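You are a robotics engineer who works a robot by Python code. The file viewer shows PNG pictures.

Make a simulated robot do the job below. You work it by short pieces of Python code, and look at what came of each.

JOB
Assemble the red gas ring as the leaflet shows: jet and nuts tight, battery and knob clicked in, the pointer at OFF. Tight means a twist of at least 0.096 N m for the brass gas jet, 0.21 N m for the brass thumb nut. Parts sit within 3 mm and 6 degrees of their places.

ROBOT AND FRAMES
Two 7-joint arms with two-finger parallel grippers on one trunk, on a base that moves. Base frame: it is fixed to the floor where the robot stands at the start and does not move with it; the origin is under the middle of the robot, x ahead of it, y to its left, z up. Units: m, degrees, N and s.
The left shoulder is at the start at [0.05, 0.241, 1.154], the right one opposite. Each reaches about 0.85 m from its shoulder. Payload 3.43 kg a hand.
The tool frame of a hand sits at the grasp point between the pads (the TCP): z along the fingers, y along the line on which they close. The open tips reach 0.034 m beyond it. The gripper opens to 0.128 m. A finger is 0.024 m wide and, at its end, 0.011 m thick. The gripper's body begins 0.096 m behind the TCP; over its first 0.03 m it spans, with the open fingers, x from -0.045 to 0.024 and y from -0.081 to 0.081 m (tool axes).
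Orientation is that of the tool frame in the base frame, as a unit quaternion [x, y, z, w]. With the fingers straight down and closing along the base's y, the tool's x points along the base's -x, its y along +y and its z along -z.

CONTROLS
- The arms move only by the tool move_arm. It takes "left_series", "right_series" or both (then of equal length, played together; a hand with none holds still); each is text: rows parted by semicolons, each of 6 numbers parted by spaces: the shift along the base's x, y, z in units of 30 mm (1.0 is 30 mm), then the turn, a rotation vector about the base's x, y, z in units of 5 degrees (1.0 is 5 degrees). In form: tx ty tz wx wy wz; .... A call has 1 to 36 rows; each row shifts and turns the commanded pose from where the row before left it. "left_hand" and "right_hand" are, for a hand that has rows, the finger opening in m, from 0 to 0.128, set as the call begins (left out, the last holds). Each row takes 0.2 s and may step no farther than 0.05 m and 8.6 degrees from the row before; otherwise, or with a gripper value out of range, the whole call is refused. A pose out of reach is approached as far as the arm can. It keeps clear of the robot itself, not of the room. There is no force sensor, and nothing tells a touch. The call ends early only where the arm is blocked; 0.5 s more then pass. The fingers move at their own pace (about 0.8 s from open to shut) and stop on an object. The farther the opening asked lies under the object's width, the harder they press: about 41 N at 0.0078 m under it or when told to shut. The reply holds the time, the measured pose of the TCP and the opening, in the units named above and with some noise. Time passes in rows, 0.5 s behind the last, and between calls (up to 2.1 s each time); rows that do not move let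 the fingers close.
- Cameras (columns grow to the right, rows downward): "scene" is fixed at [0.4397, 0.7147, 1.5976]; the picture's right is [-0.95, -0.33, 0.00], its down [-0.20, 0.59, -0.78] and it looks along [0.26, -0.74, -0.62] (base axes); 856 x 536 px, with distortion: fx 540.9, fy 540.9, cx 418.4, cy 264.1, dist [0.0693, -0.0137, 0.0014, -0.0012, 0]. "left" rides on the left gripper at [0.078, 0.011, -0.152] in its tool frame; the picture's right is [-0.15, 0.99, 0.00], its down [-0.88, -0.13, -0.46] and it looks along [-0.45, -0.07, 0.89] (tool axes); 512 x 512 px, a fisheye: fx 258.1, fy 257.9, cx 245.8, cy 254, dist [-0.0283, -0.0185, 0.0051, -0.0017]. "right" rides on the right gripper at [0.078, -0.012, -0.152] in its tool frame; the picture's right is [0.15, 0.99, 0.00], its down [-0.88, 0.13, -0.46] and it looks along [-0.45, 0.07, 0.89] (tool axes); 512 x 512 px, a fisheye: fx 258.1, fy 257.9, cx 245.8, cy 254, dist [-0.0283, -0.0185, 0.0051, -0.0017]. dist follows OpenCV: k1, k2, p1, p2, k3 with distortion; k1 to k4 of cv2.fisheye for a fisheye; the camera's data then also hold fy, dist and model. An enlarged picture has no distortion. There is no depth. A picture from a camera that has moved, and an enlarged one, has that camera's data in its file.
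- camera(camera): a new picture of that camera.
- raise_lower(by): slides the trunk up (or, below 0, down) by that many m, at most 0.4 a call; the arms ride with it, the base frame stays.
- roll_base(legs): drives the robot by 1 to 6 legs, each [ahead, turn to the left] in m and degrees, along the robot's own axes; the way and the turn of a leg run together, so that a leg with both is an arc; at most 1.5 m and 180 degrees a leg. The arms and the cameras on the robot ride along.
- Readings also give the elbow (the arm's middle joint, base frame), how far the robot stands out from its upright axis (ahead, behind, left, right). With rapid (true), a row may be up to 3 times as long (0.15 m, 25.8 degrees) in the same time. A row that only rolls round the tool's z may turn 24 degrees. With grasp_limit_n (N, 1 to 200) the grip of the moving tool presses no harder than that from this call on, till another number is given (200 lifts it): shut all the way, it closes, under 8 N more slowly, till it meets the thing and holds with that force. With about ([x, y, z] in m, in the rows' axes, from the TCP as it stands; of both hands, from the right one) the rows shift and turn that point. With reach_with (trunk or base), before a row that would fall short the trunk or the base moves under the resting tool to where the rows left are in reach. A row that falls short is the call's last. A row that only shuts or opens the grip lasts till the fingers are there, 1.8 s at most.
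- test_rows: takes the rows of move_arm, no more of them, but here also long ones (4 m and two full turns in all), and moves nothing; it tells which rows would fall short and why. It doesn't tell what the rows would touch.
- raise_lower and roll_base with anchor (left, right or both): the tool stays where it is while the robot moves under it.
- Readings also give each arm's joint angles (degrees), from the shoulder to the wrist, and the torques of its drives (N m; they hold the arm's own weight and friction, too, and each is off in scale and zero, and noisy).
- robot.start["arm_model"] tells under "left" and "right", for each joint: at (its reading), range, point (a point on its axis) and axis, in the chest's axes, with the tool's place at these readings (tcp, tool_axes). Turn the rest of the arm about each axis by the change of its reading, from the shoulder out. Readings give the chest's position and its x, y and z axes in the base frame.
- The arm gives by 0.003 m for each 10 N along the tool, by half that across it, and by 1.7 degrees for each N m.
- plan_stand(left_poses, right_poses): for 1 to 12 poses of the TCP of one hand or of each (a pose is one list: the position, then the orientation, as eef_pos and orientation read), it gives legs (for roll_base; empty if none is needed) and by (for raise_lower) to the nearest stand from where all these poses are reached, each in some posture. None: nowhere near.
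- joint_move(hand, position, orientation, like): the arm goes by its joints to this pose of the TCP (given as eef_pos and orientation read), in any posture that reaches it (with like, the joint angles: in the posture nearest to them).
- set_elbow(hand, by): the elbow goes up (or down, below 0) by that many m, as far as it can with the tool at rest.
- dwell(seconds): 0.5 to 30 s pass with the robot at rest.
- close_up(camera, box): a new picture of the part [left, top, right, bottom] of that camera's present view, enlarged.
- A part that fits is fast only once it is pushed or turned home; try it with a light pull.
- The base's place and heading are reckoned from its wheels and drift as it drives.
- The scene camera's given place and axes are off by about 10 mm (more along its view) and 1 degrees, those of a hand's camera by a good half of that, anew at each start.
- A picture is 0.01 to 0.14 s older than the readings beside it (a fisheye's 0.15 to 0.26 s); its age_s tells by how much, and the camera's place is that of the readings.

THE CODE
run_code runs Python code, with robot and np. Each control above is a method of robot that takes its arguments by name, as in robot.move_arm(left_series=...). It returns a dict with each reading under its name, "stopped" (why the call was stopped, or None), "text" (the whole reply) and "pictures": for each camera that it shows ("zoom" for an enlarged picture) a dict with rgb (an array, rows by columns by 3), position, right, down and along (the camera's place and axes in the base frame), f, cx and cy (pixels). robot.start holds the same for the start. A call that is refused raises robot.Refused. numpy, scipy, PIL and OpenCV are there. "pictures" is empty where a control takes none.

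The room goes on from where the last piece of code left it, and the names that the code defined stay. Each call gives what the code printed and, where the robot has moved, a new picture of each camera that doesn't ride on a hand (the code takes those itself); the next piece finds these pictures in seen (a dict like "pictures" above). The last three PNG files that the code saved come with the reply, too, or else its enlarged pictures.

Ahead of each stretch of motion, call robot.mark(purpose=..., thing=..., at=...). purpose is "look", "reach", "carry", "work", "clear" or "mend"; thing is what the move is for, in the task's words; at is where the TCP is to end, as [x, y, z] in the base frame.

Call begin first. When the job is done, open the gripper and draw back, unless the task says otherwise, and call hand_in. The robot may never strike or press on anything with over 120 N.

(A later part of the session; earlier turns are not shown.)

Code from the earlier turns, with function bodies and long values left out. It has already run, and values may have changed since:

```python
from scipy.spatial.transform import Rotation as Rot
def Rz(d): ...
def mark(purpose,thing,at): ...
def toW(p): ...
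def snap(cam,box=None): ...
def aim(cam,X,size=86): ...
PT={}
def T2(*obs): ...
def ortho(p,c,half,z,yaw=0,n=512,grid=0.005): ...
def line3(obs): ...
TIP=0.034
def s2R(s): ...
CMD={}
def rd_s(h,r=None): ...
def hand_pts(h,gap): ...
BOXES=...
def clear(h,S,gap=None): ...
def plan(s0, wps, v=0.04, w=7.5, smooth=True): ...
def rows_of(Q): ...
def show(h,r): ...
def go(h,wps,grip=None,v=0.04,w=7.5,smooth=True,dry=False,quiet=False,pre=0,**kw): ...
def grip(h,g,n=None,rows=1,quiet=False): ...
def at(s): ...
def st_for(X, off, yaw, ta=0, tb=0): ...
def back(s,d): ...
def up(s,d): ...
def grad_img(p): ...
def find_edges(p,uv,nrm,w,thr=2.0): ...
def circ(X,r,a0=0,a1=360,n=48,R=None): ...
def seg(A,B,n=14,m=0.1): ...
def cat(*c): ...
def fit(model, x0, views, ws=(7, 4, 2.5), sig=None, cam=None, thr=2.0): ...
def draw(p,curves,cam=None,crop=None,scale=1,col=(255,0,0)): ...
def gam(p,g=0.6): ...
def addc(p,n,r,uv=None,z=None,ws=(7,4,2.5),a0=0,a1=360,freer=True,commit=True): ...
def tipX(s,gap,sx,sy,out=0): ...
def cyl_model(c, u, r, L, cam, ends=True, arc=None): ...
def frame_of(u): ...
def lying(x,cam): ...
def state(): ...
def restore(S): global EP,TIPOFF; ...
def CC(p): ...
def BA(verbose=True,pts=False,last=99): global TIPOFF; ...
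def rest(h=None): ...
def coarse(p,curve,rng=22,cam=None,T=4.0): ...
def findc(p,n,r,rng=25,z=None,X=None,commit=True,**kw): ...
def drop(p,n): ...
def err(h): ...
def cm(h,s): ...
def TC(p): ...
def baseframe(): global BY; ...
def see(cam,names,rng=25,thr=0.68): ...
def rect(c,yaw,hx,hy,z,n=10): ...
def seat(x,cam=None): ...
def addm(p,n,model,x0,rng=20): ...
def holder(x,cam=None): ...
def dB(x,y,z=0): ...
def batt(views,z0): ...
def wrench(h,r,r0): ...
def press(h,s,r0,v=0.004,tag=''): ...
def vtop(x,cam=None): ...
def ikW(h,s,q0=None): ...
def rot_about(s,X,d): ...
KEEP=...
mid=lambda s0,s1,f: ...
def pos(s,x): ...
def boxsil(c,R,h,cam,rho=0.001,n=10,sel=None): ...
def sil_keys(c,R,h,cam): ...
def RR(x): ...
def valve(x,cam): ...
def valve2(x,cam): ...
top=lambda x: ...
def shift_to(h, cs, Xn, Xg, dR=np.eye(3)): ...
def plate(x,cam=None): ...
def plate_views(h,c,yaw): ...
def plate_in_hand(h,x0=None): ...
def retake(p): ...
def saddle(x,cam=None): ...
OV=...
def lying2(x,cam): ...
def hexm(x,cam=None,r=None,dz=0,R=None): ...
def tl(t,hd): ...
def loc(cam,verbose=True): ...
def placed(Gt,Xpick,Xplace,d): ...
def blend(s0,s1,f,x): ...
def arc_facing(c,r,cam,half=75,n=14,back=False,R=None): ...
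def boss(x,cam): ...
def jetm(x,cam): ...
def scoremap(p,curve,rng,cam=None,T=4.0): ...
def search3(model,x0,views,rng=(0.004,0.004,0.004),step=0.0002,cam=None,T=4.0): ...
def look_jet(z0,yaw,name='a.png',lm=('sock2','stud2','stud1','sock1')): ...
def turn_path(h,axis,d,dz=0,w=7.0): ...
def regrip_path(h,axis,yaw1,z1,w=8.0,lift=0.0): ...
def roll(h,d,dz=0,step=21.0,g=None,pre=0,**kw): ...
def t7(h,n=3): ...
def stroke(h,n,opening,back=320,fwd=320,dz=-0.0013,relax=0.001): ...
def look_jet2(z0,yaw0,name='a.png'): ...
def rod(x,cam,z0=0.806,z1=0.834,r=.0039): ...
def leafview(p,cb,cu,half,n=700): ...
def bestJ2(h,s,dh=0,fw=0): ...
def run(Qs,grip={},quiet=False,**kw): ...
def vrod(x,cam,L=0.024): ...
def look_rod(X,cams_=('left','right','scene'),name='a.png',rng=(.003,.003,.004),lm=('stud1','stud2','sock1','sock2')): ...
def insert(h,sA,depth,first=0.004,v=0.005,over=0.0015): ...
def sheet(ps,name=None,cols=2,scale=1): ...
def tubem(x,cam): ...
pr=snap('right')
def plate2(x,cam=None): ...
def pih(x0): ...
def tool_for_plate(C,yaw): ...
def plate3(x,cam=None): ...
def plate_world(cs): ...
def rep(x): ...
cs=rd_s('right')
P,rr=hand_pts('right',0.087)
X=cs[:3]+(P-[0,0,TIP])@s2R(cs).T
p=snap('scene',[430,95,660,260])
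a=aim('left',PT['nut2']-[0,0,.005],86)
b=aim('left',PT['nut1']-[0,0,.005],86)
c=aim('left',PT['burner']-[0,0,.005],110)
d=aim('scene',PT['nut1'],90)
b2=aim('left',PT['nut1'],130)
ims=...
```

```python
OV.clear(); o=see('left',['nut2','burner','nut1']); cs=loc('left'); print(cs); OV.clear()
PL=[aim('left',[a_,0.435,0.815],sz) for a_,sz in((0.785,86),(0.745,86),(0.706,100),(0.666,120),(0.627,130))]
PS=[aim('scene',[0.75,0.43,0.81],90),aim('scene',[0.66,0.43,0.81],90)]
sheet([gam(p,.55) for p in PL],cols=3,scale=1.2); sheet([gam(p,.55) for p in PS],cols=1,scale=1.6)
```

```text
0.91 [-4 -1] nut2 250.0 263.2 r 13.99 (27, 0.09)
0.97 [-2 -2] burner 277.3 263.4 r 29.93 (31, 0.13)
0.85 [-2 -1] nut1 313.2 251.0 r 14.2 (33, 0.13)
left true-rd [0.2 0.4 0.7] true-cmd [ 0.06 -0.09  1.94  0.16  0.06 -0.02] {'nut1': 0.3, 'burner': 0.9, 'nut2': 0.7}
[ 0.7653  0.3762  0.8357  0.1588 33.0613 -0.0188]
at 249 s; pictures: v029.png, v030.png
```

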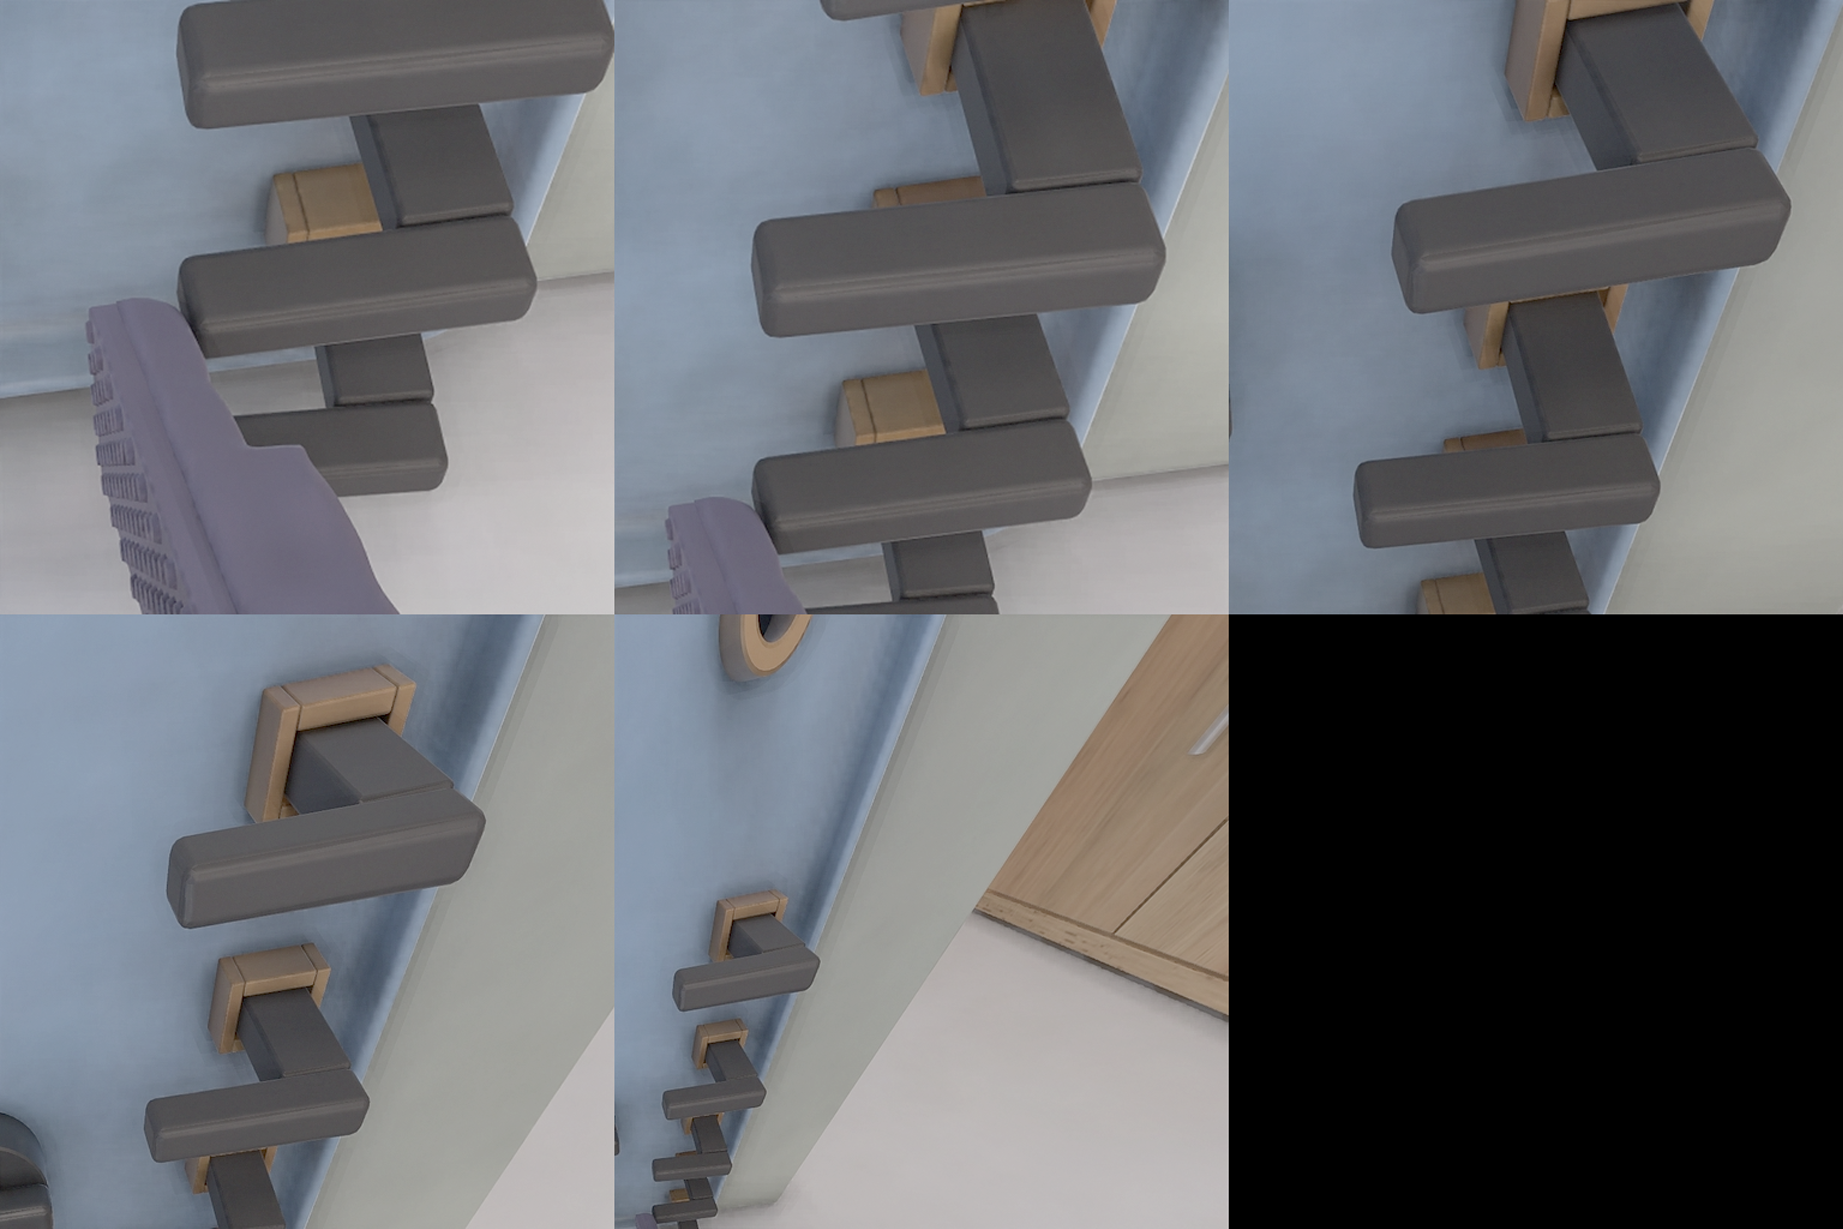

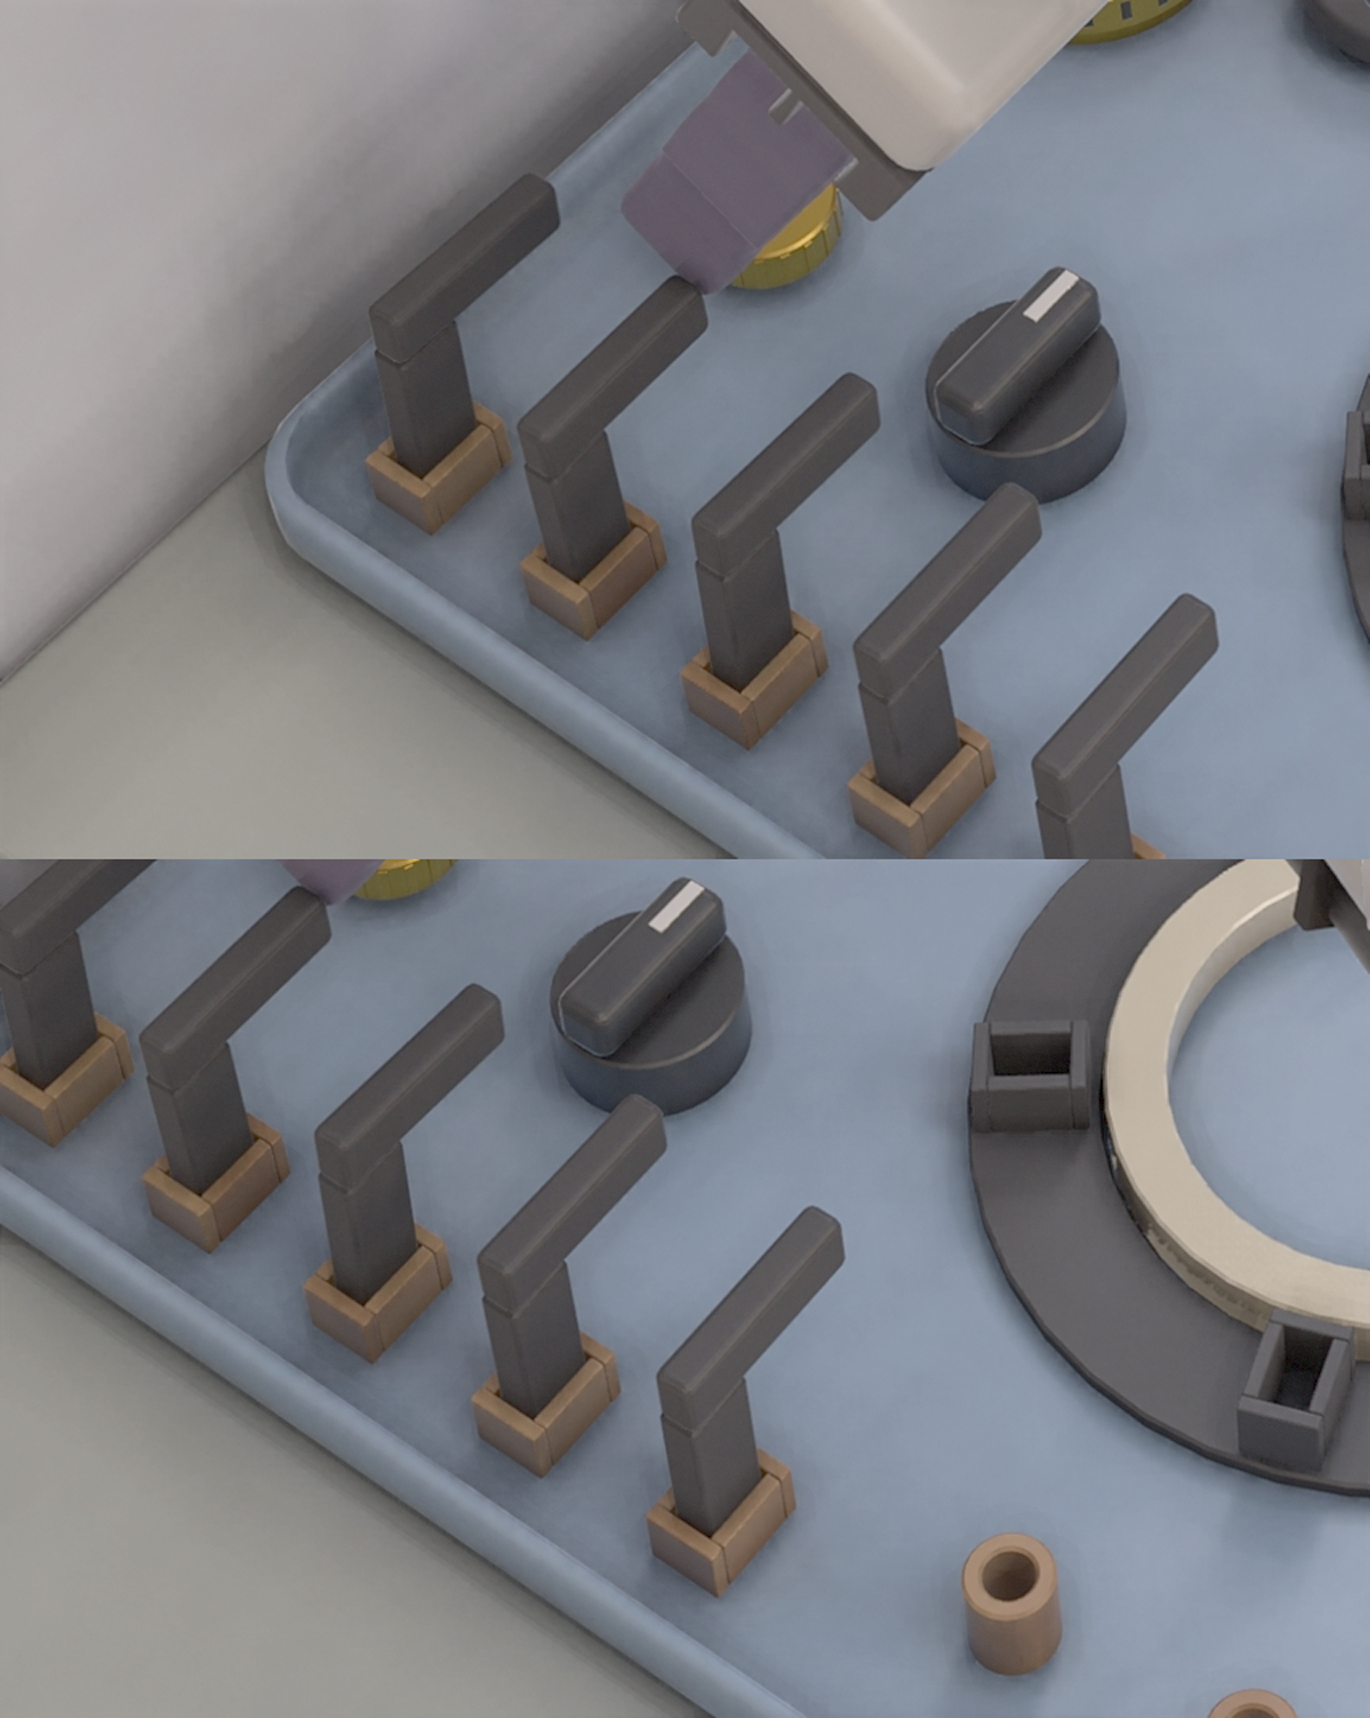

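```python
PSH=[0.042,0.008,0.010,0.016]
def prong(x,cam,sh=None,post=0.018):
    L,W,H,PW=PSH if sh is None else sh
    R=RR(x); c=np.array(x[:3])
    bar=boxsil(c+R@np.array([L/2-PW/2,0,-H/2]),R,[L/2,W/2,H/2],cam,rho=0.0012)
    cp=c+R@np.array([0,0,-H-post/2-0.002]); o=R.T@(cam['position']-cp); h=[PW/2,W/2,post/2]
    sel=[(2,si,sj) for si in(-1,1) for sj in(-1,1) if (si*o[0]>h[0])!=(sj*o[1]>h[1])]
    return cat(bar,boxsil(cp,R,h,cam,rho=0.0008,sel=sel))
XPR={}; ims=[]
for k,a_,vs in((5,0.627,[PL[3],PS[1]]),(4,0.666,[PL[2],PS[1]]),(3,0.706,[PL[1],PS[0]]),(2,0.745,[PL[0],PS[0]]),(1,0.785,[PL[0],PS[0]])):
    vs=[gam(v,.55) for v in vs]
    x0=search3(prong,[a_,0.448,0.835,-90,0,0],vs,rng=(0.005,0.007,0.005),step=0.0004)
    m=lambda y,c:prong(y[:6],c,y[6:])
    y=fit(m,np.r_[x0,PSH],vs,ws=(6,4,2.5),sig=[.005]*3+[3,2,2]+[.002]*4); print(k,search3.score,np.round(y*([1000]*3+[1]*3+[1000]*4),1),fit.info); XPR[k]=y[:6]
    ims+=[draw(v,m(y,CC(v)),crop=420 if v['cam']=='left' else 300) for v in vs]
sheet(ims,cols=4,scale=0.9)
```

```text
5 0.25 [631.1 455.1 831.6 -89.6  -0.6   0.   42.4   7.7  10.3  14.6] (60, 0.14)
4 0.25 [660.9 442.5 839.7 -90.1   0.7   1.4  42.    8.9  10.7  16.4] (46, 0.15)
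3 0.25 [706.3 445.3 840.4 -90.2   2.7  -0.   40.9   8.8  10.   15.9] (62, 0.17)
2 0.25 [750.3 449.5 840.7 -90.1   0.1   0.1  42.    7.3  11.   16.2] (72, 0.12)
1 0.22 [783.5 443.2 833.2 -87.6   2.5   0.4  41.8   8.2  10.2  15.4] (61, 0.22)
at 249 s; pictures: v031.png
```

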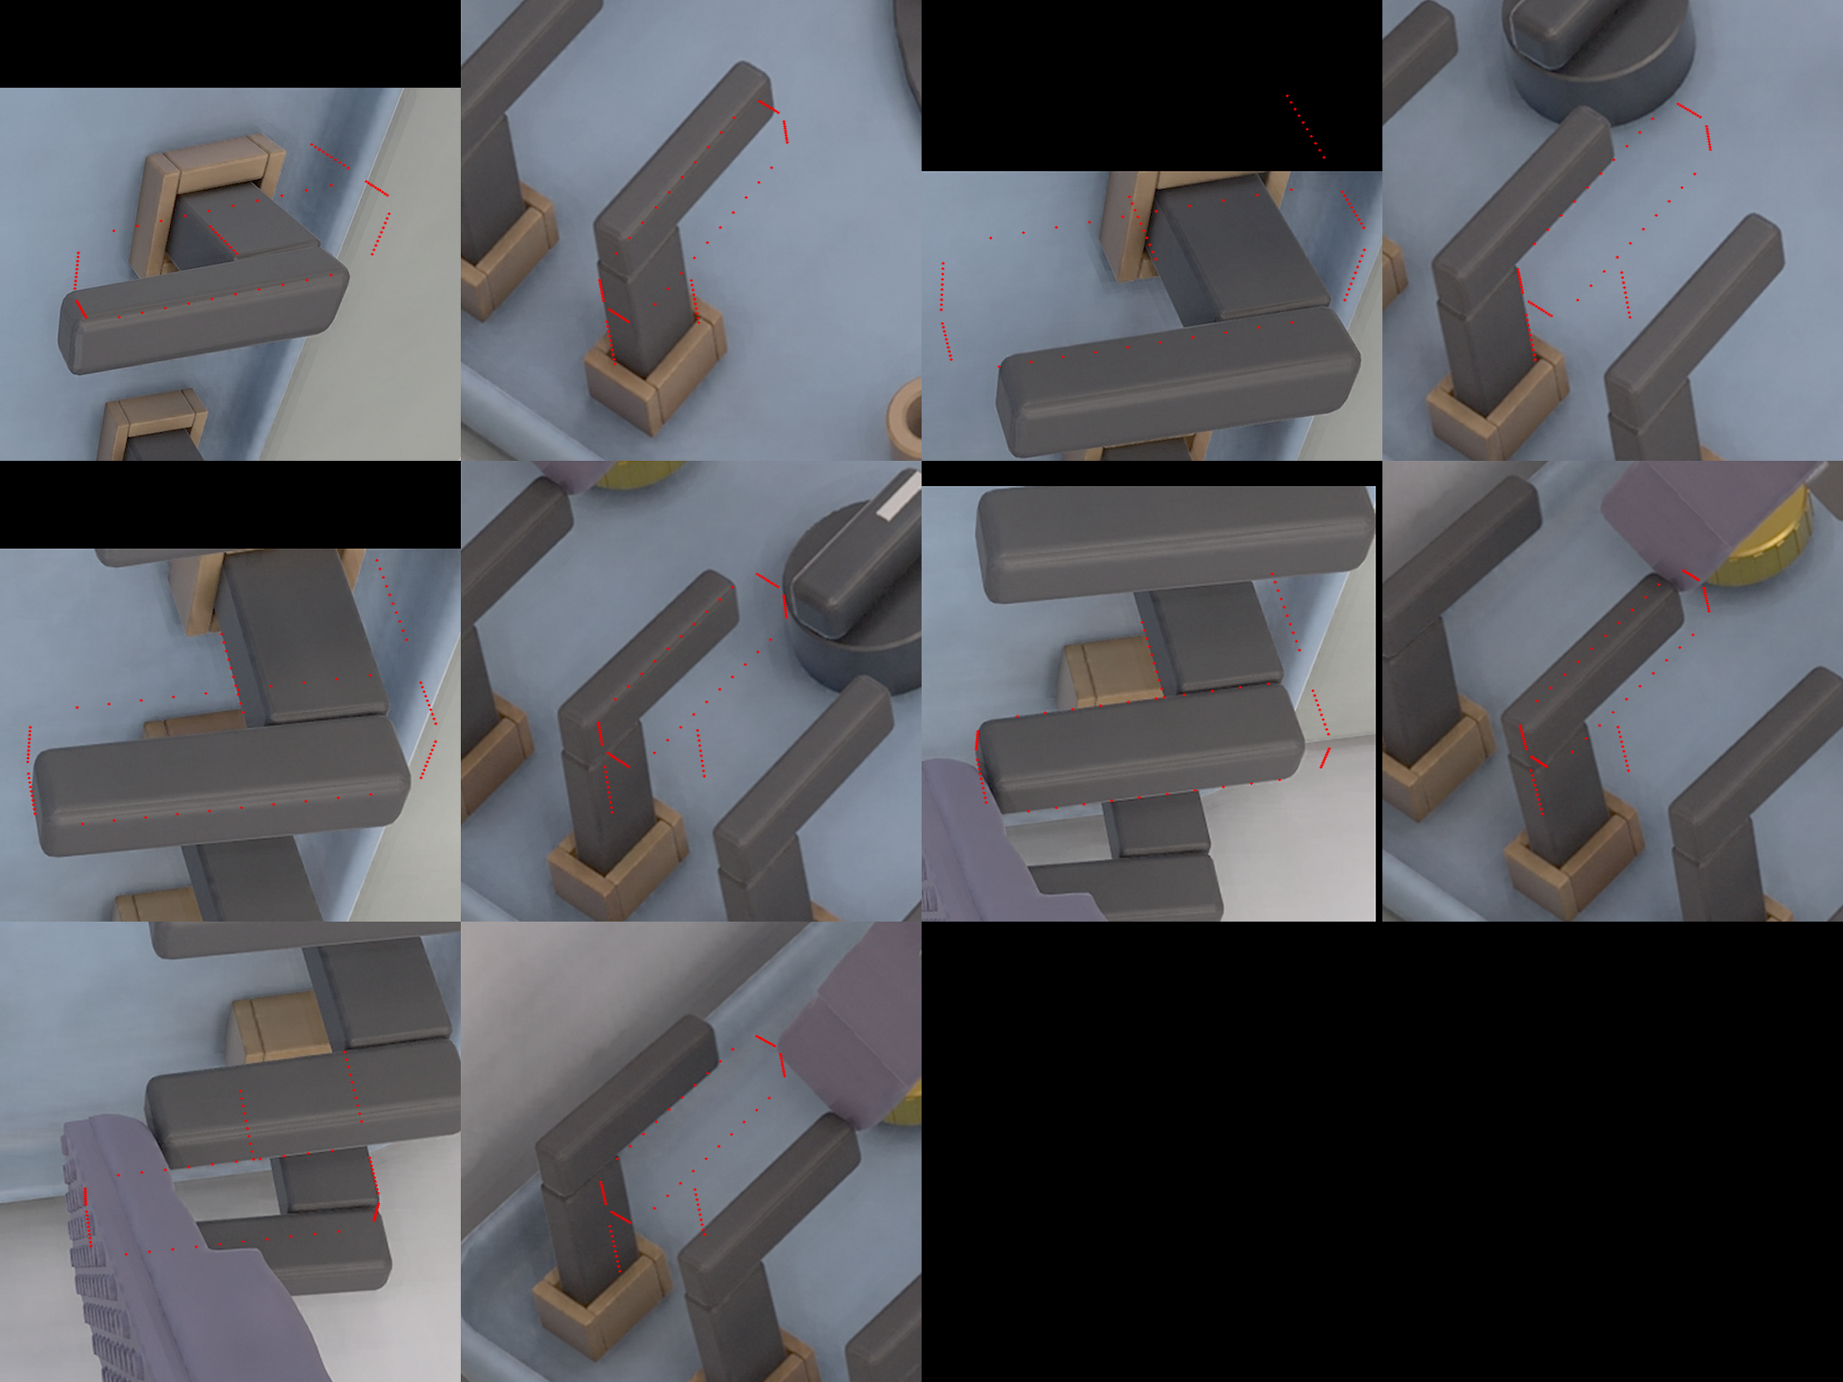

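```python
A,e=T2((PL[1],131.7,265),(PS[0],537.5,239.4)); B,e2=T2((PL[1],449,233),(PS[0],442.5,328)); print(A,e,B,e2)
PSH=[np.linalg.norm(A-B)+0.002,0.008,0.010,0.016]
ims=[]
for k,vs in((5,[PL[3],PS[1]]),(4,[PL[2],PS[1]]),(3,[PL[1],PS[0]]),(2,[PL[0],PS[0]]),(1,[PL[0],PS[0]])):
    vs=[gam(v,.55) for v in vs]
    x0=search3(prong,[B[0]+(3-k)*0.0395,B[1]-0.007,B[2],-90,0,0],vs,rng=(0.003,0.003,0.002),step=0.0003)
    m=lambda y,c:prong(y[:6],c,y[6:])
    y=fit(m,np.r_[x0,PSH],vs,ws=(8,4,2.5),sig=[.005]*3+[3,2,2]+[.002]*4); print(k,search3.score,np.round(y*([1000]*3+[1]*3+[1000]*4),1),fit.info); XPR[k]=y[:6]
    ims+=[draw(v,m(y,CC(v)),crop=420 if v['cam']=='left' else 300) for v in vs]
sheet(ims,cols=4,scale=0.9)
```

```text
[0.7162 0.4154 0.8347] [0.4, 0.4] [0.7159 0.4537 0.8373] [0.1, 0.1]
5 0.67 [636.4 450.4 836.7 -90.1   0.8  -0.   40.4   7.5  11.9  14. ] (141, 0.22)
4 0.62 [676.4 449.3 836.6 -90.    0.6  -0.   40.5   7.4  11.6  16.2] (135, 0.31)
3 0.55 [716.4 446.8 836.7 -89.8   3.5  -0.2  40.7   7.4  11.5  16. ] (135, 0.24)
2 0.65 [756.4 449.1 836.5 -89.4   0.6  -0.3  40.6   7.6  11.4  16.1] (138, 0.2)
1 0.43 [796.7 446.4 836.7 -89.1   3.9   0.3  41.1   7.1  11.6  16. ] (109, 0.25)
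at 249 s; pictures: v032.png
```

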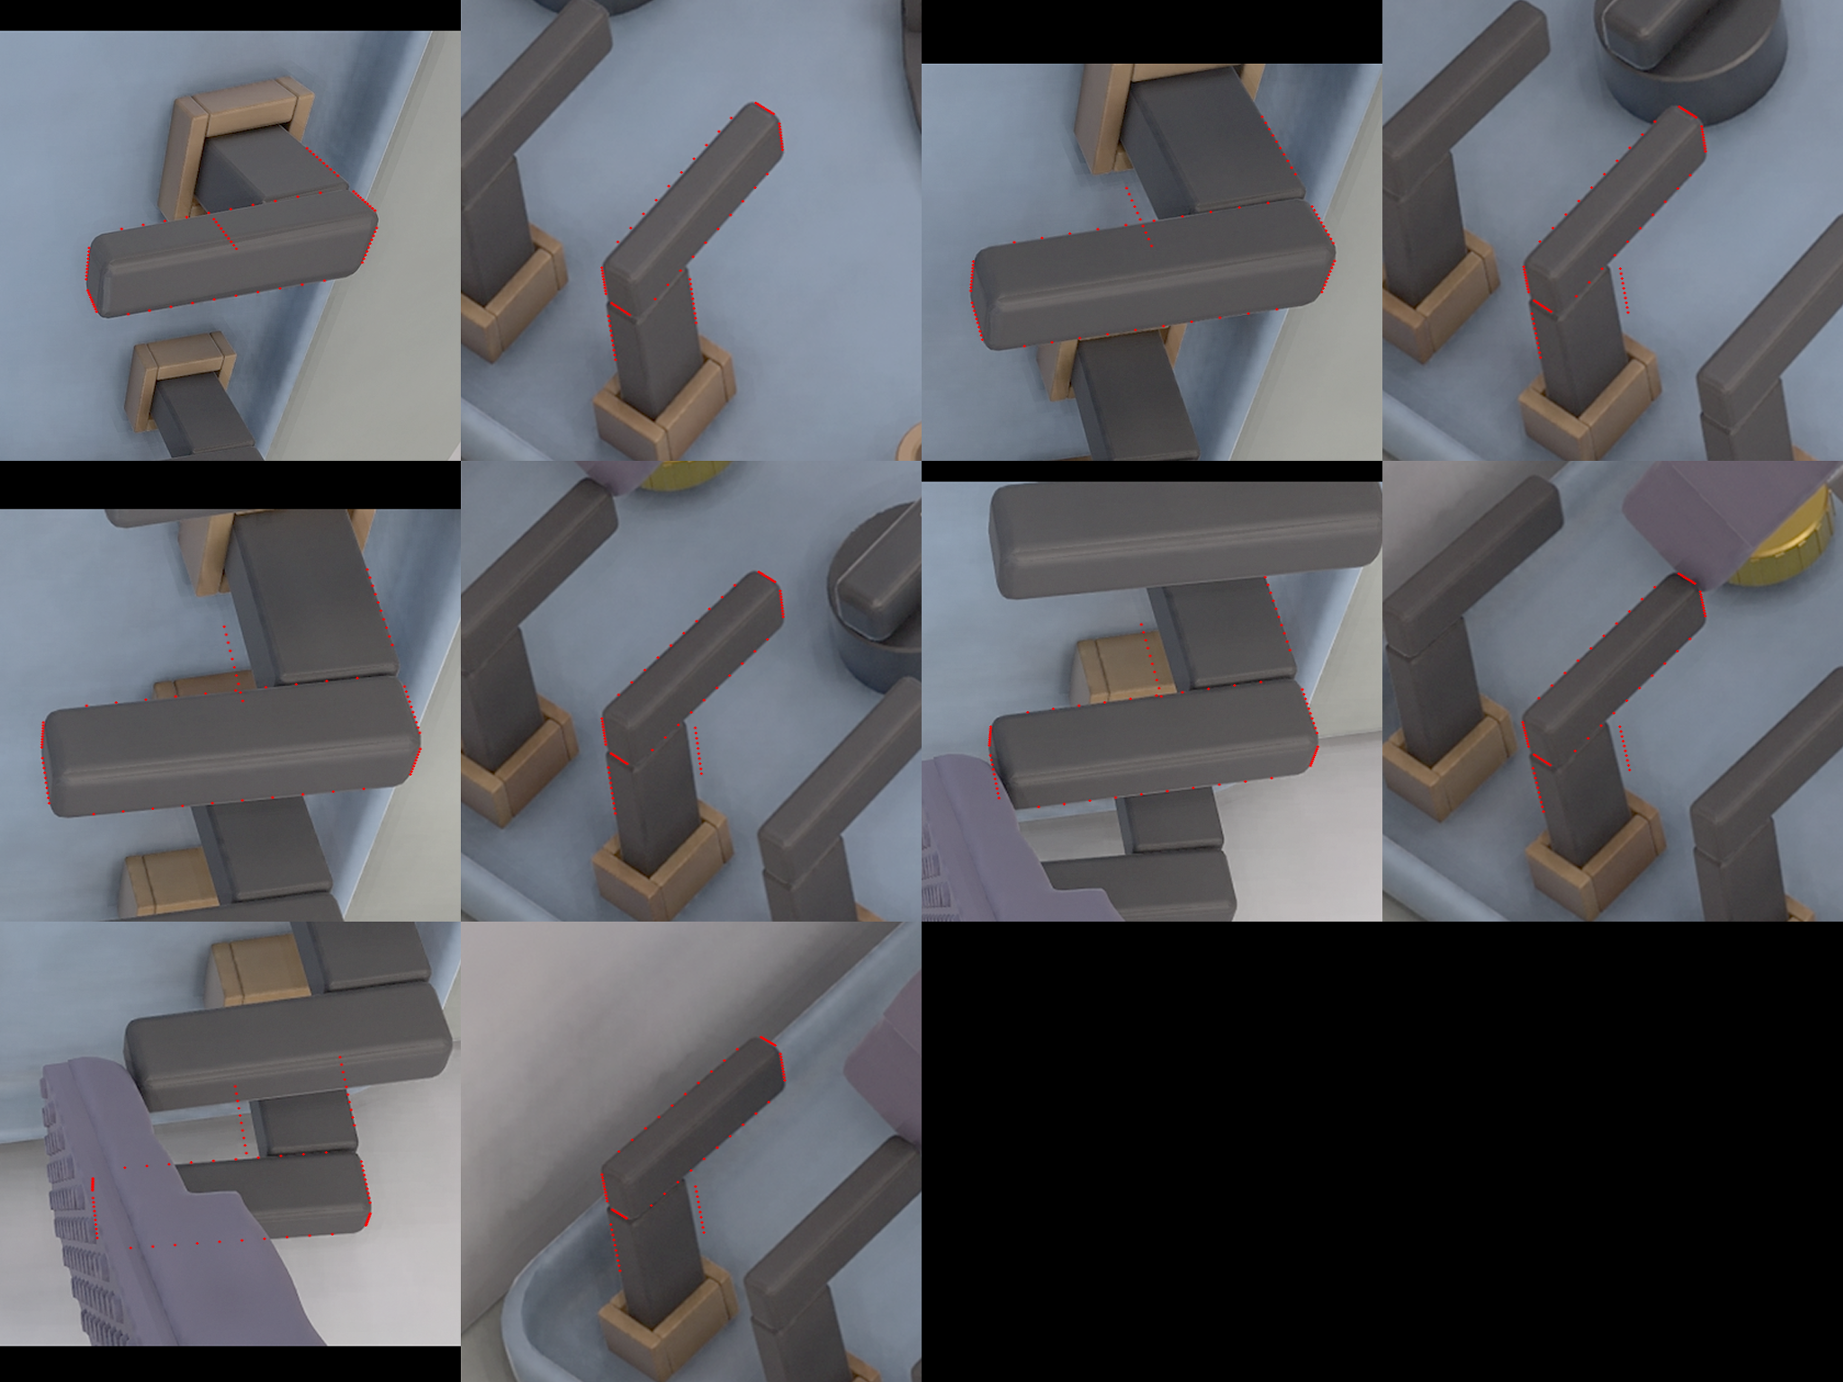

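```python
PSH=[0.0405,0.0076,0.0118,0.014]
for k,vs in((5,[PL[3],PS[1]]),(4,[PL[2],PS[1]]),(3,[PL[1],PS[0]]),(2,[PL[0],PS[0]]),(1,[PL[0],PS[0]])):
    vs=[gam(v,.55) for v in vs]; x0=XPR[k]+[0,0.001*(k!=5),0,0,0,0]
    XPR[k]=fit(prong,x0,vs,ws=(6,4,2.5),sig=[.005]*3+[3,2,2]); print(k,np.round(XPR[k]*([1000]*3+[1]*3),1),fit.info)
KEEP['PL']=PL; KEEP['PS']=PS
NOFF=np.array([0.008,0,-0.0018])
Gn2=st_for(PT['nut2']-[0,0,.005],NOFF,0,33,0); print(Gn2)
sg=cm('left',Gn2)
QL=plan(CMD['left'],[back(sg,0.012),(sg,0.005)],v=0.018); QL=np.vstack([QL[:1]]*2+[QL])
sR=up(CMD['right'],0.055)
QR=plan(CMD['right'],[(up(CMD['right'],0.008),0.008),sR],v=0.02); QR=np.vstack([QR[:1]]*3+[QR])
print(clear('left',QL,0.038))
mark('reach','brass thumb nut',at(Gn2))
r=run({'left':QL,'right':QR},{'left':0.038,'right':0.098}); r=rest()
o=see('left',['nut2','burner']); cs=loc('left'); OV.clear(); print('off',np.round((cs-Gn2)*[1000,1000,1000,1,1,1],1))
sheet([gam(aim('left',PT['nut2'],130),.7),gam(aim('scene',PT['nut2'],90),.7)],cols=2)
sheet([snap('scene',[440,200,620,330])],cols=1,scale=1.5)
```

```text
5 [636.5 450.6 836.4 -90.3   0.3   0.1] (124, 0.24)
4 [676.6 450.4 836.5 -90.3   0.5   0.2] (129, 0.26)
3 [716.3 447.6 836.9 -89.5   3.8  -0.6] (139, 0.3)
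2 [756.3 450.1 836.6 -89.    0.9  -0.7] (140, 0.35)
1 [796.4 447.3 836.8 -89.2   3.7  -0.7] (117, 0.23)
[ 0.791   0.3763  0.7959  0.     33.      0.    ]
{'wall': 31, 'shelf': 31, 'table': 8}
left t 252.0 stopped None 
 cmd [ 0.791   0.3764  0.7939  0.     33.      0.    ] 
 rd  [ 0.7904  0.3751  0.7949  0.3165 33.1477  0.1497] gap 0.0383 
 q [72.9, 80.5, -94.0, 103.0, -118.7, 42.1, -141.7] tq [8.55, 1.9, 6.46, 1.21, -0.27, -0.33, 0.01] elbow [0.3792 0.4816 1.1253] chest z 1.1482
right t 252.0 stopped None 
 cmd [   0.6636   -0.1738    0.888  -263.8981    0.        0.    ] 
 rd  [   0.6647   -0.174     0.8884 -263.5752    0.0297   -0.1594] gap 0.0982 
 q [101.1, 30.5, -101.2, 105.9, -82.3, 82.3, 155.4] tq [12.81, 0.05, 6.18, -1.23, -0.15, 0.07, -0.13] elbow [ 0.5548 -0.4518  1.1924] chest z 1.1482
0.77 [-7 -1] nut2 247.7 258.5 r 13.96 (26, 0.26)
0.94 [-4 -2] burner 278.7 255.2 r 30.02 (29, 0.13)
left true-rd [0.2 0.8 0.5] true-cmd [-0.37 -0.57  1.64  0.22  0.05  0.05] {'burner': 0.6, 'nut2': 0.7}
off [-0.4 -0.5 -0.3  0.2  0.1  0. ]
at 253 s; pictures: scene, v033.png, v034.png
```

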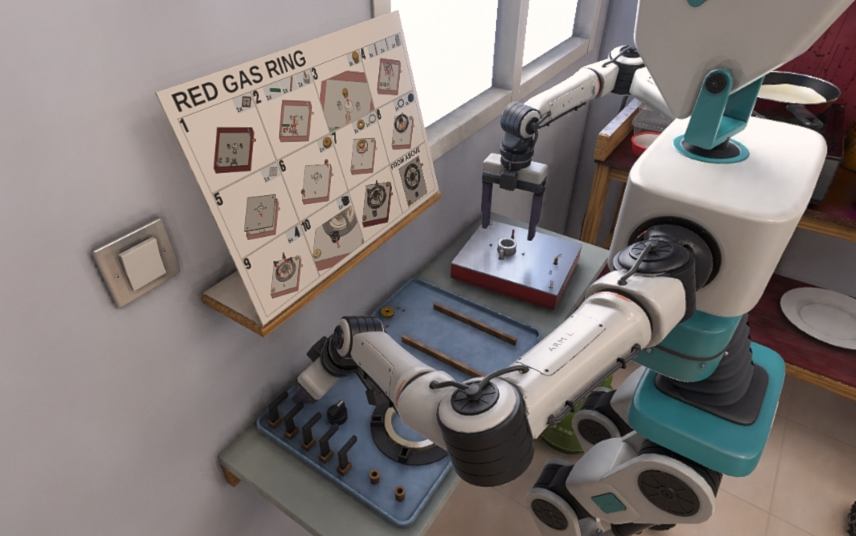

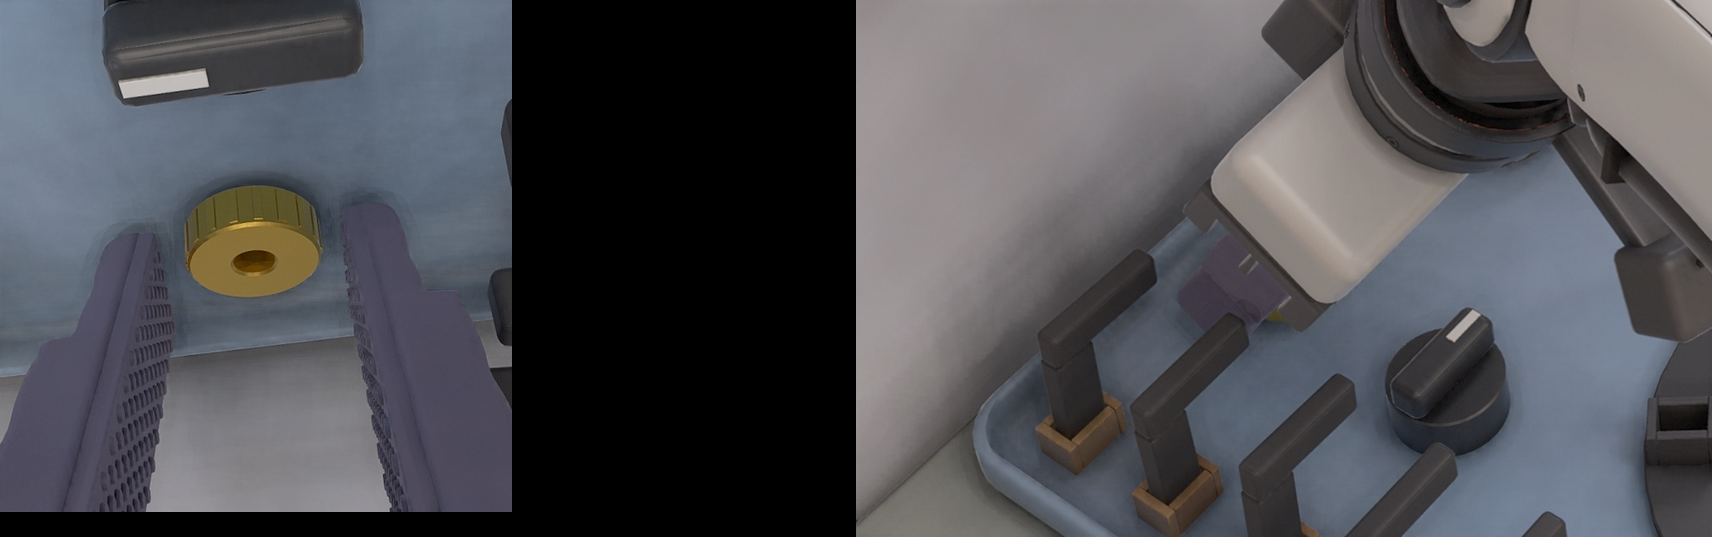

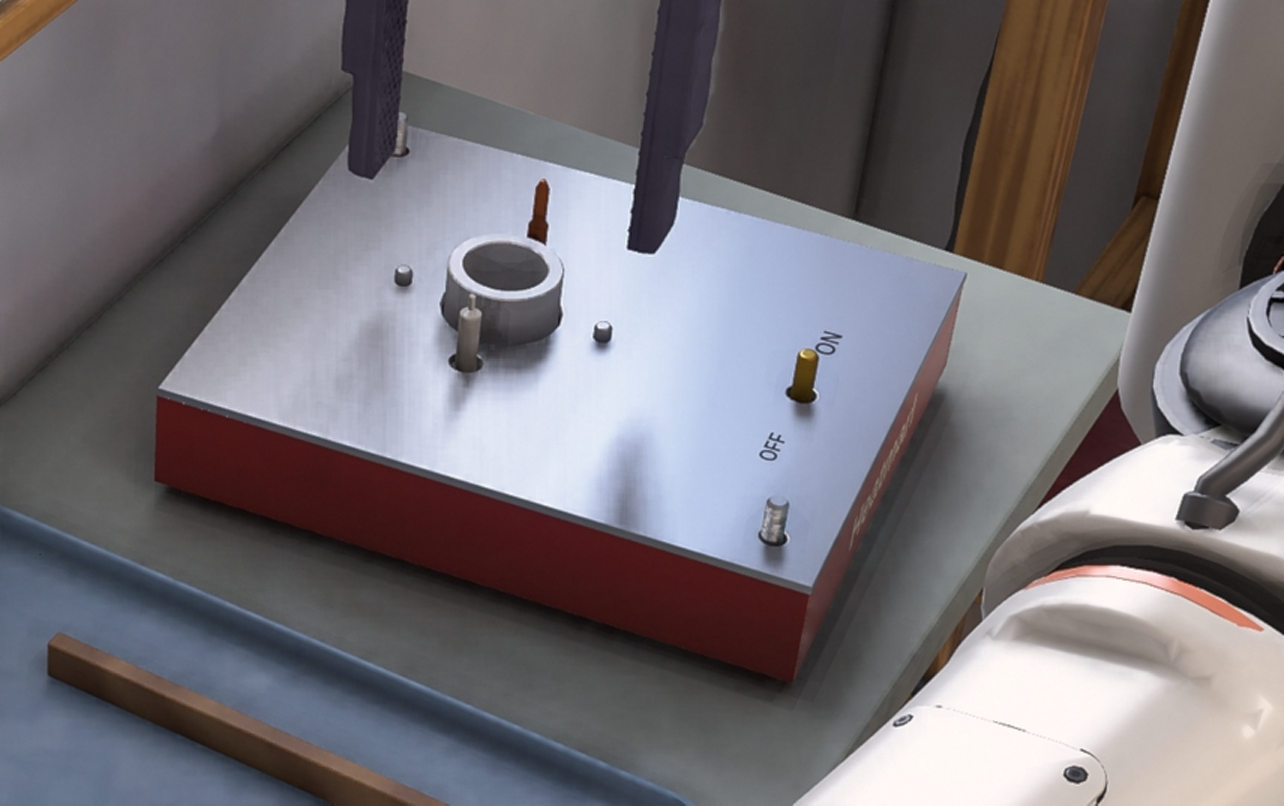

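```python
r0=grip('left',0.0,n=18); rest()
def nutm(x,cam,H=0.010,r=0.014,sides=True):
    R=Rot.from_rotvec(np.radians([x[3],x[4],0])).as_matrix(); c=np.array(x[:3]); u=R[:,2]
    return cat(arc_facing(c-u*0.0004,r-0.0004,cam,70,20,back=True,R=R),circ(c,0.0049,n=24,R=R),arc_facing(c-u*(H-0.0004),r-0.0004,cam,70,20,R=R))
def in_hand(h,model,x0,X,size=86,g=0.7,tilt=33,side=1,**kw):
    # frame: origin at the tip centre, z up for the nominal tilt, x along the hand's heading
    M=s2R(np.array([0,0,0,0 if side>0 else 180,tilt,0]))
    def cam(p):
        q=TC(p)
        for k in('position','right','down','along'): q[k]=M@q[k]
        return q
    p=gam(aim(h,X,size),g); x=fit(model,x0,[p],cam=cam,**kw); return x,p,cam
cs=rd_s('left'); x0=np.r_[PT['nut2']-Gn2[:3],0,0]
xn,p,cam=in_hand('left',nutm,x0,PT['nut2'],ws=(8,4,2.5),sig=[.001,.002,.001,3,3]); print(x0*1000,xn*[1000,1000,1000,1,1],fit.info)
sheet([draw(p,nutm(xn,cam(p)),cam=cam)],cols=1,scale=1.5)
for hd in(-50,-70,-90,-130,-170,-200):
    s=st_for(PT['stud1']+[0,0,0.002],NOFF,hd,*tl(33,hd)); print(hd,ikW('left',s),clear('left',[s],0.028))
for hd in(-10,-25,-40,-60,-80,-100):
    s=st_for(PT['stud2']+[0,0,0.002],NOFF,hd,*tl(33,hd)); print(hd,ikW('left',s,[90,0,-93,80,-88,88,0]),clear('left',[s],0.028))
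```

```text
left t 253.9 stopped None 
 cmd [ 0.791   0.3764  0.7939  0.     33.      0.    ] 
 rd  [ 0.7908  0.3751  0.7952  0.3165 33.1477  0.1497] gap 0.0272 
 q [72.9, 80.4, -93.9, 102.9, -118.6, 42.1, -141.8] tq [9.13, 2.39, 6.84, 1.37, -0.37, -0.33, 0.01] elbow [0.3792 0.4816 1.1253] chest z 1.1482
[-7.6897  0.      2.1525  0.      0.    ] [-9.2567 -0.0087  3.7131  0.0735 -0.6763] (58, 0.11)
-50 (array([  76,   18,  -98,  142, -140,   85, -103]), np.float64(0.0), array([0.6 , 0.25, 1.07])) {}
-70 (array([  77,   28,  -97,  140, -131,   67, -131]), np.float64(0.0), array([0.58, 0.3 , 1.08])) {}
-90 (array([  83,   33,  -99,  133, -113,   53, -162]), np.float64(0.0), array([0.58, 0.32, 1.11])) {}
-130 (array([  62,   25,  -73,  113,  -89,   80, -172]), np.float64(0.2779), array([0.57, 0.28, 1.02])) {}
-170 (array([  57,    6,  -64,   92,  -89,  109, -172]), np.float64(0.4779), array([0.57, 0.18, 0.99])) {}
-200 (array([ 75,  -3, -84,  79, -76, 107,  69]), np.float64(0.0), array([0.6 , 0.14, 1.07])) {}
-10 (array([  93,  -18, -107,   70, -115,   71,  -91]), np.float64(0.0), array([0.59, 0.06, 1.16])) {}
-25 (array([  94,  -11, -107,   77, -116,   62, -103]), np.float64(0.0), array([0.6 , 0.09, 1.16])) {}
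-40 (array([  93,   -6, -106,   80, -113,   54, -120]), np.float64(0.0), array([0.61, 0.12, 1.16])) {}
-60 (array([  91,   -1, -105,   78, -100,   46, -153]), np.float64(0.0), array([0.61, 0.15, 1.15])) {}
-80 (array([  82,    1,  -92,   69,  -90,   53, -172]), np.float64(0.1036), array([0.61, 0.16, 1.11])) {'wall': 22, 'sill': 24}
-100 (array([ 82,  -4, -90,  52, -73,  62, 132]), np.float64(0.0), array([0.61, 0.13, 1.1 ])) {'wall': 0, 'sill': -25}
at 254 s; pictures: scene, v035.png
```

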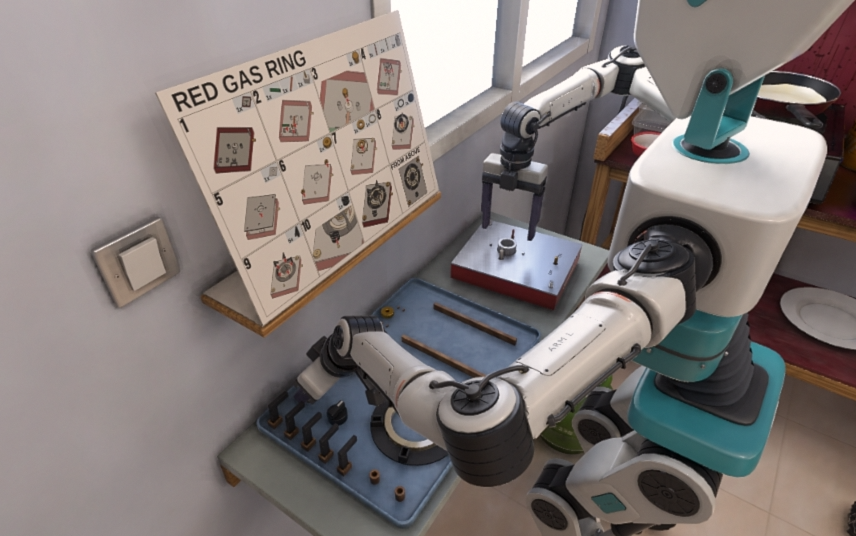

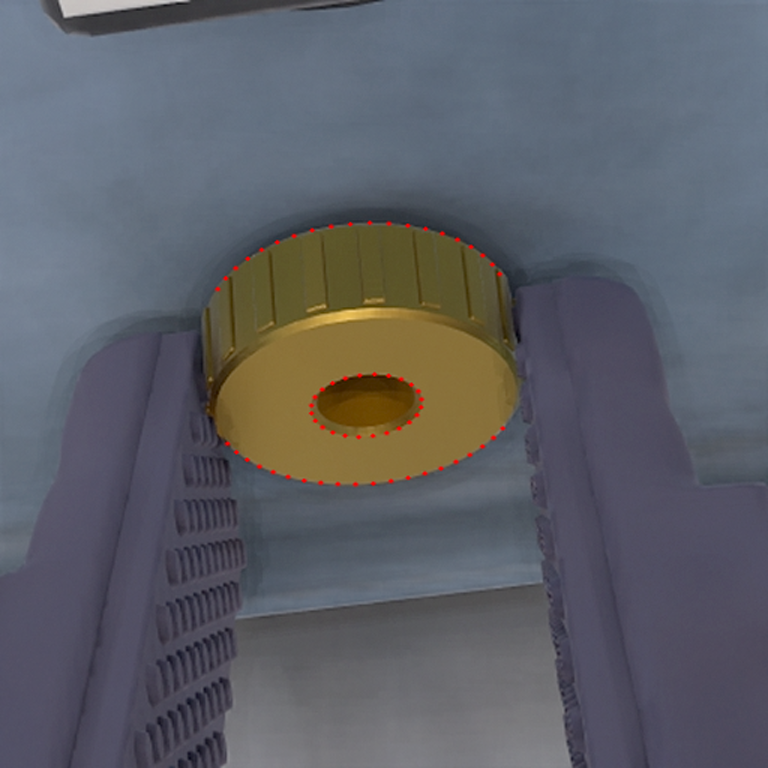

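```python
xn_=np.array([-0.0079,0,0.0027])   # nut top centre from the tip, heading frame
def tool_for(Xtop,xo,hd,t=33): return np.r_[np.array(Xtop)-Rz(hd)@xo,hd,tl(t,hd)]
sN=tool_for(PT['stud1']+[0,0,0.010+0.008],xn_,-58); print(sN)
s0=CMD['left']
wl=[(up(s0,0.008)+[-0.003,0,0,0,0,0],0.008),(np.r_[0.755,0.372,0.845,s0[3:]],0.022),np.r_[0.66,0.29,0.875,-12,tl(33,-12)],np.r_[0.57,0.10,0.895,-40,tl(33,-40)],np.r_[0.535,-0.06,0.89,-56,tl(33,-56)],(cm('left',sN),0.018)]
QL=go('left',wl,v=0.035,dry=True)
VP=np.array([0.615,-0.385,0.91,25,0,0])
QR=go('right',[[0.64,-0.28,0.90,-150,0,0],VP],w=8.4,dry=True)
print(ikW('right',VP,[100,50,-100,100,-85,85,-130]))
for s in QL[::3]: print(np.round(s,3),ikW('left',s)[0],clear('left',[s],0.028))
```

```text
[  0.5285  -0.1189   0.8644 -58.      17.4873 -27.9856]
rows 24 clear {'wall': 31, 'shelf': 31, 'table': 8} left hand would fall short: row 11, 12, 13, 14, 15, 16, 17, 18, 19, 20, 21, 22, 23 (row 11: joint 4 at its end (1 is at the shoulder); short by 0.031 m and 4.0 degrees; another posture of the arm reaches the last pose; with reach_with the robot looks for a place from which the rows are in reach)
rows 37 clear {} every row is in reach
(array([ 102,   70,  -97,  120,  -85,   91, -158]), np.float64(0.0), array([ 0.4 , -0.59,  1.17]))
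[ 0.791  0.376  0.794  0.    33.     0.   ] [  71   80  -92  103 -119   42 -142] {'wall': 31, 'shelf': 34, 'table': 8}
[ 0.776  0.375  0.818  0.    33.     0.   ] [  72   84  -91  108 -118   45 -143] {'shelf': 32, 'table': 32}
[ 0.72   0.342  0.856 -4.404 32.735 -2.518] [  74   94  -88  123 -116   50 -143] {}
[  0.652   0.27    0.877 -14.903  31.507  -8.334] [  73  100  -86  140 -116   52 -145] {}
[  0.607   0.179   0.887 -28.426  28.173 -15.28 ] [  75   96  -86  144 -117   57 -144] {}
[  0.567   0.085   0.894 -41.382  24.602 -21.679] [  77   83  -87  144 -122   63 -137] {}
[  0.545  -0.015   0.891 -51.549  20.352 -25.648] [  80   50  -91  144 -128   74 -121] {}
[  0.532  -0.087   0.878 -56.91   18.014 -27.644] [  79   30  -94  144 -133   78 -115] {}
[  0.529  -0.118   0.863 -58.     17.487 -27.986] [  77   23  -96  142 -136   78 -114] {}
at 254 s; pictures: scene
```

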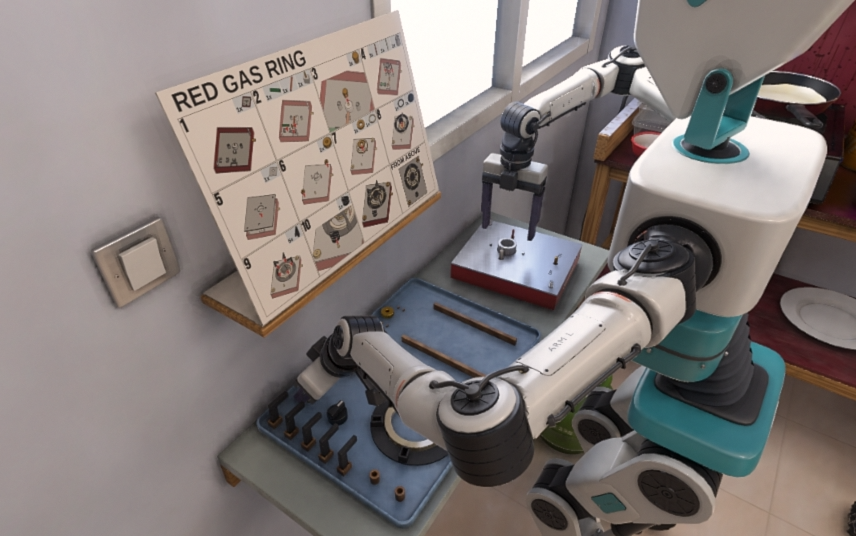

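```python
sN=tool_for(PT['stud1']+[0,0,0.010+0.008],xn_,-60)
wl=[(up(s0,0.008)+[-0.003,0,0,0,0,0],0.008),(np.r_[0.762,0.372,0.845,s0[3:]],0.022),np.r_[0.715,0.29,0.872,-12,tl(33,-12)],np.r_[0.67,0.13,0.885,-36,tl(33,-36)],np.r_[0.60,-0.025,0.888,-55,tl(33,-55)],np.r_[0.542,-0.105,0.88,-60,tl(33,-60)],(cm('left',sN),0.012)]
QL=go('left',wl,v=0.03,dry=True)
for s in QL[::3]: print(np.round(s,3),ikW('left',s)[0],clear('left',[s],0.028))
n=len(QR); QLp=np.vstack([QL,np.repeat(QL[-1:],n-len(QL),0)])
for i in range(0,n,3): print(i,np.round(np.linalg.norm(QLp[i,:2]-QR[i,:2]),2),end='; ')
```

```text
rows 26 clear {'wall': 31, 'shelf': 29, 'table': 8} every row is in reach
[ 0.791  0.376  0.794  0.    33.     0.   ] [  71   80  -92  103 -119   42 -142] {'wall': 31, 'shelf': 34, 'table': 8}
[ 0.778  0.375  0.819  0.    33.     0.   ] [  73   84  -90  107 -117   45 -143] {'shelf': 29, 'table': 33}
[ 0.741  0.335  0.857 -5.468 32.671 -3.126] [  75   90  -88  119 -115   51 -145] {}
[  0.706   0.257   0.875 -16.88   31.144  -9.41 ] [  77   89  -87  130 -114   54 -147] {}
[  0.682   0.174   0.881 -29.462  28.218 -15.982] [  79   82  -87  136 -114   57 -147] {}
[  0.653   0.092   0.886 -40.69   24.78  -21.281] [  80   72  -88  141 -117   60 -144] {}
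[  0.617   0.012   0.887 -50.452  20.788 -25.205] [  81   57  -90  143 -120   64 -137] {}
[  0.573  -0.063   0.884 -57.355  17.785 -27.76 ] [  81   40  -92  144 -126   70 -127] {}
[  0.535  -0.112   0.871 -60.     16.5   -28.579] [  79   26  -95  142 -133   75 -118] {}
0 0.56; 3 0.58; 6 0.55; 9 0.5; 12 0.43; 15 0.37; 18 0.31; 21 0.26; 24 0.23; 27 0.24; 30 0.25; 33 0.27; 36 0.28;
at 254 s; pictures: scene
```

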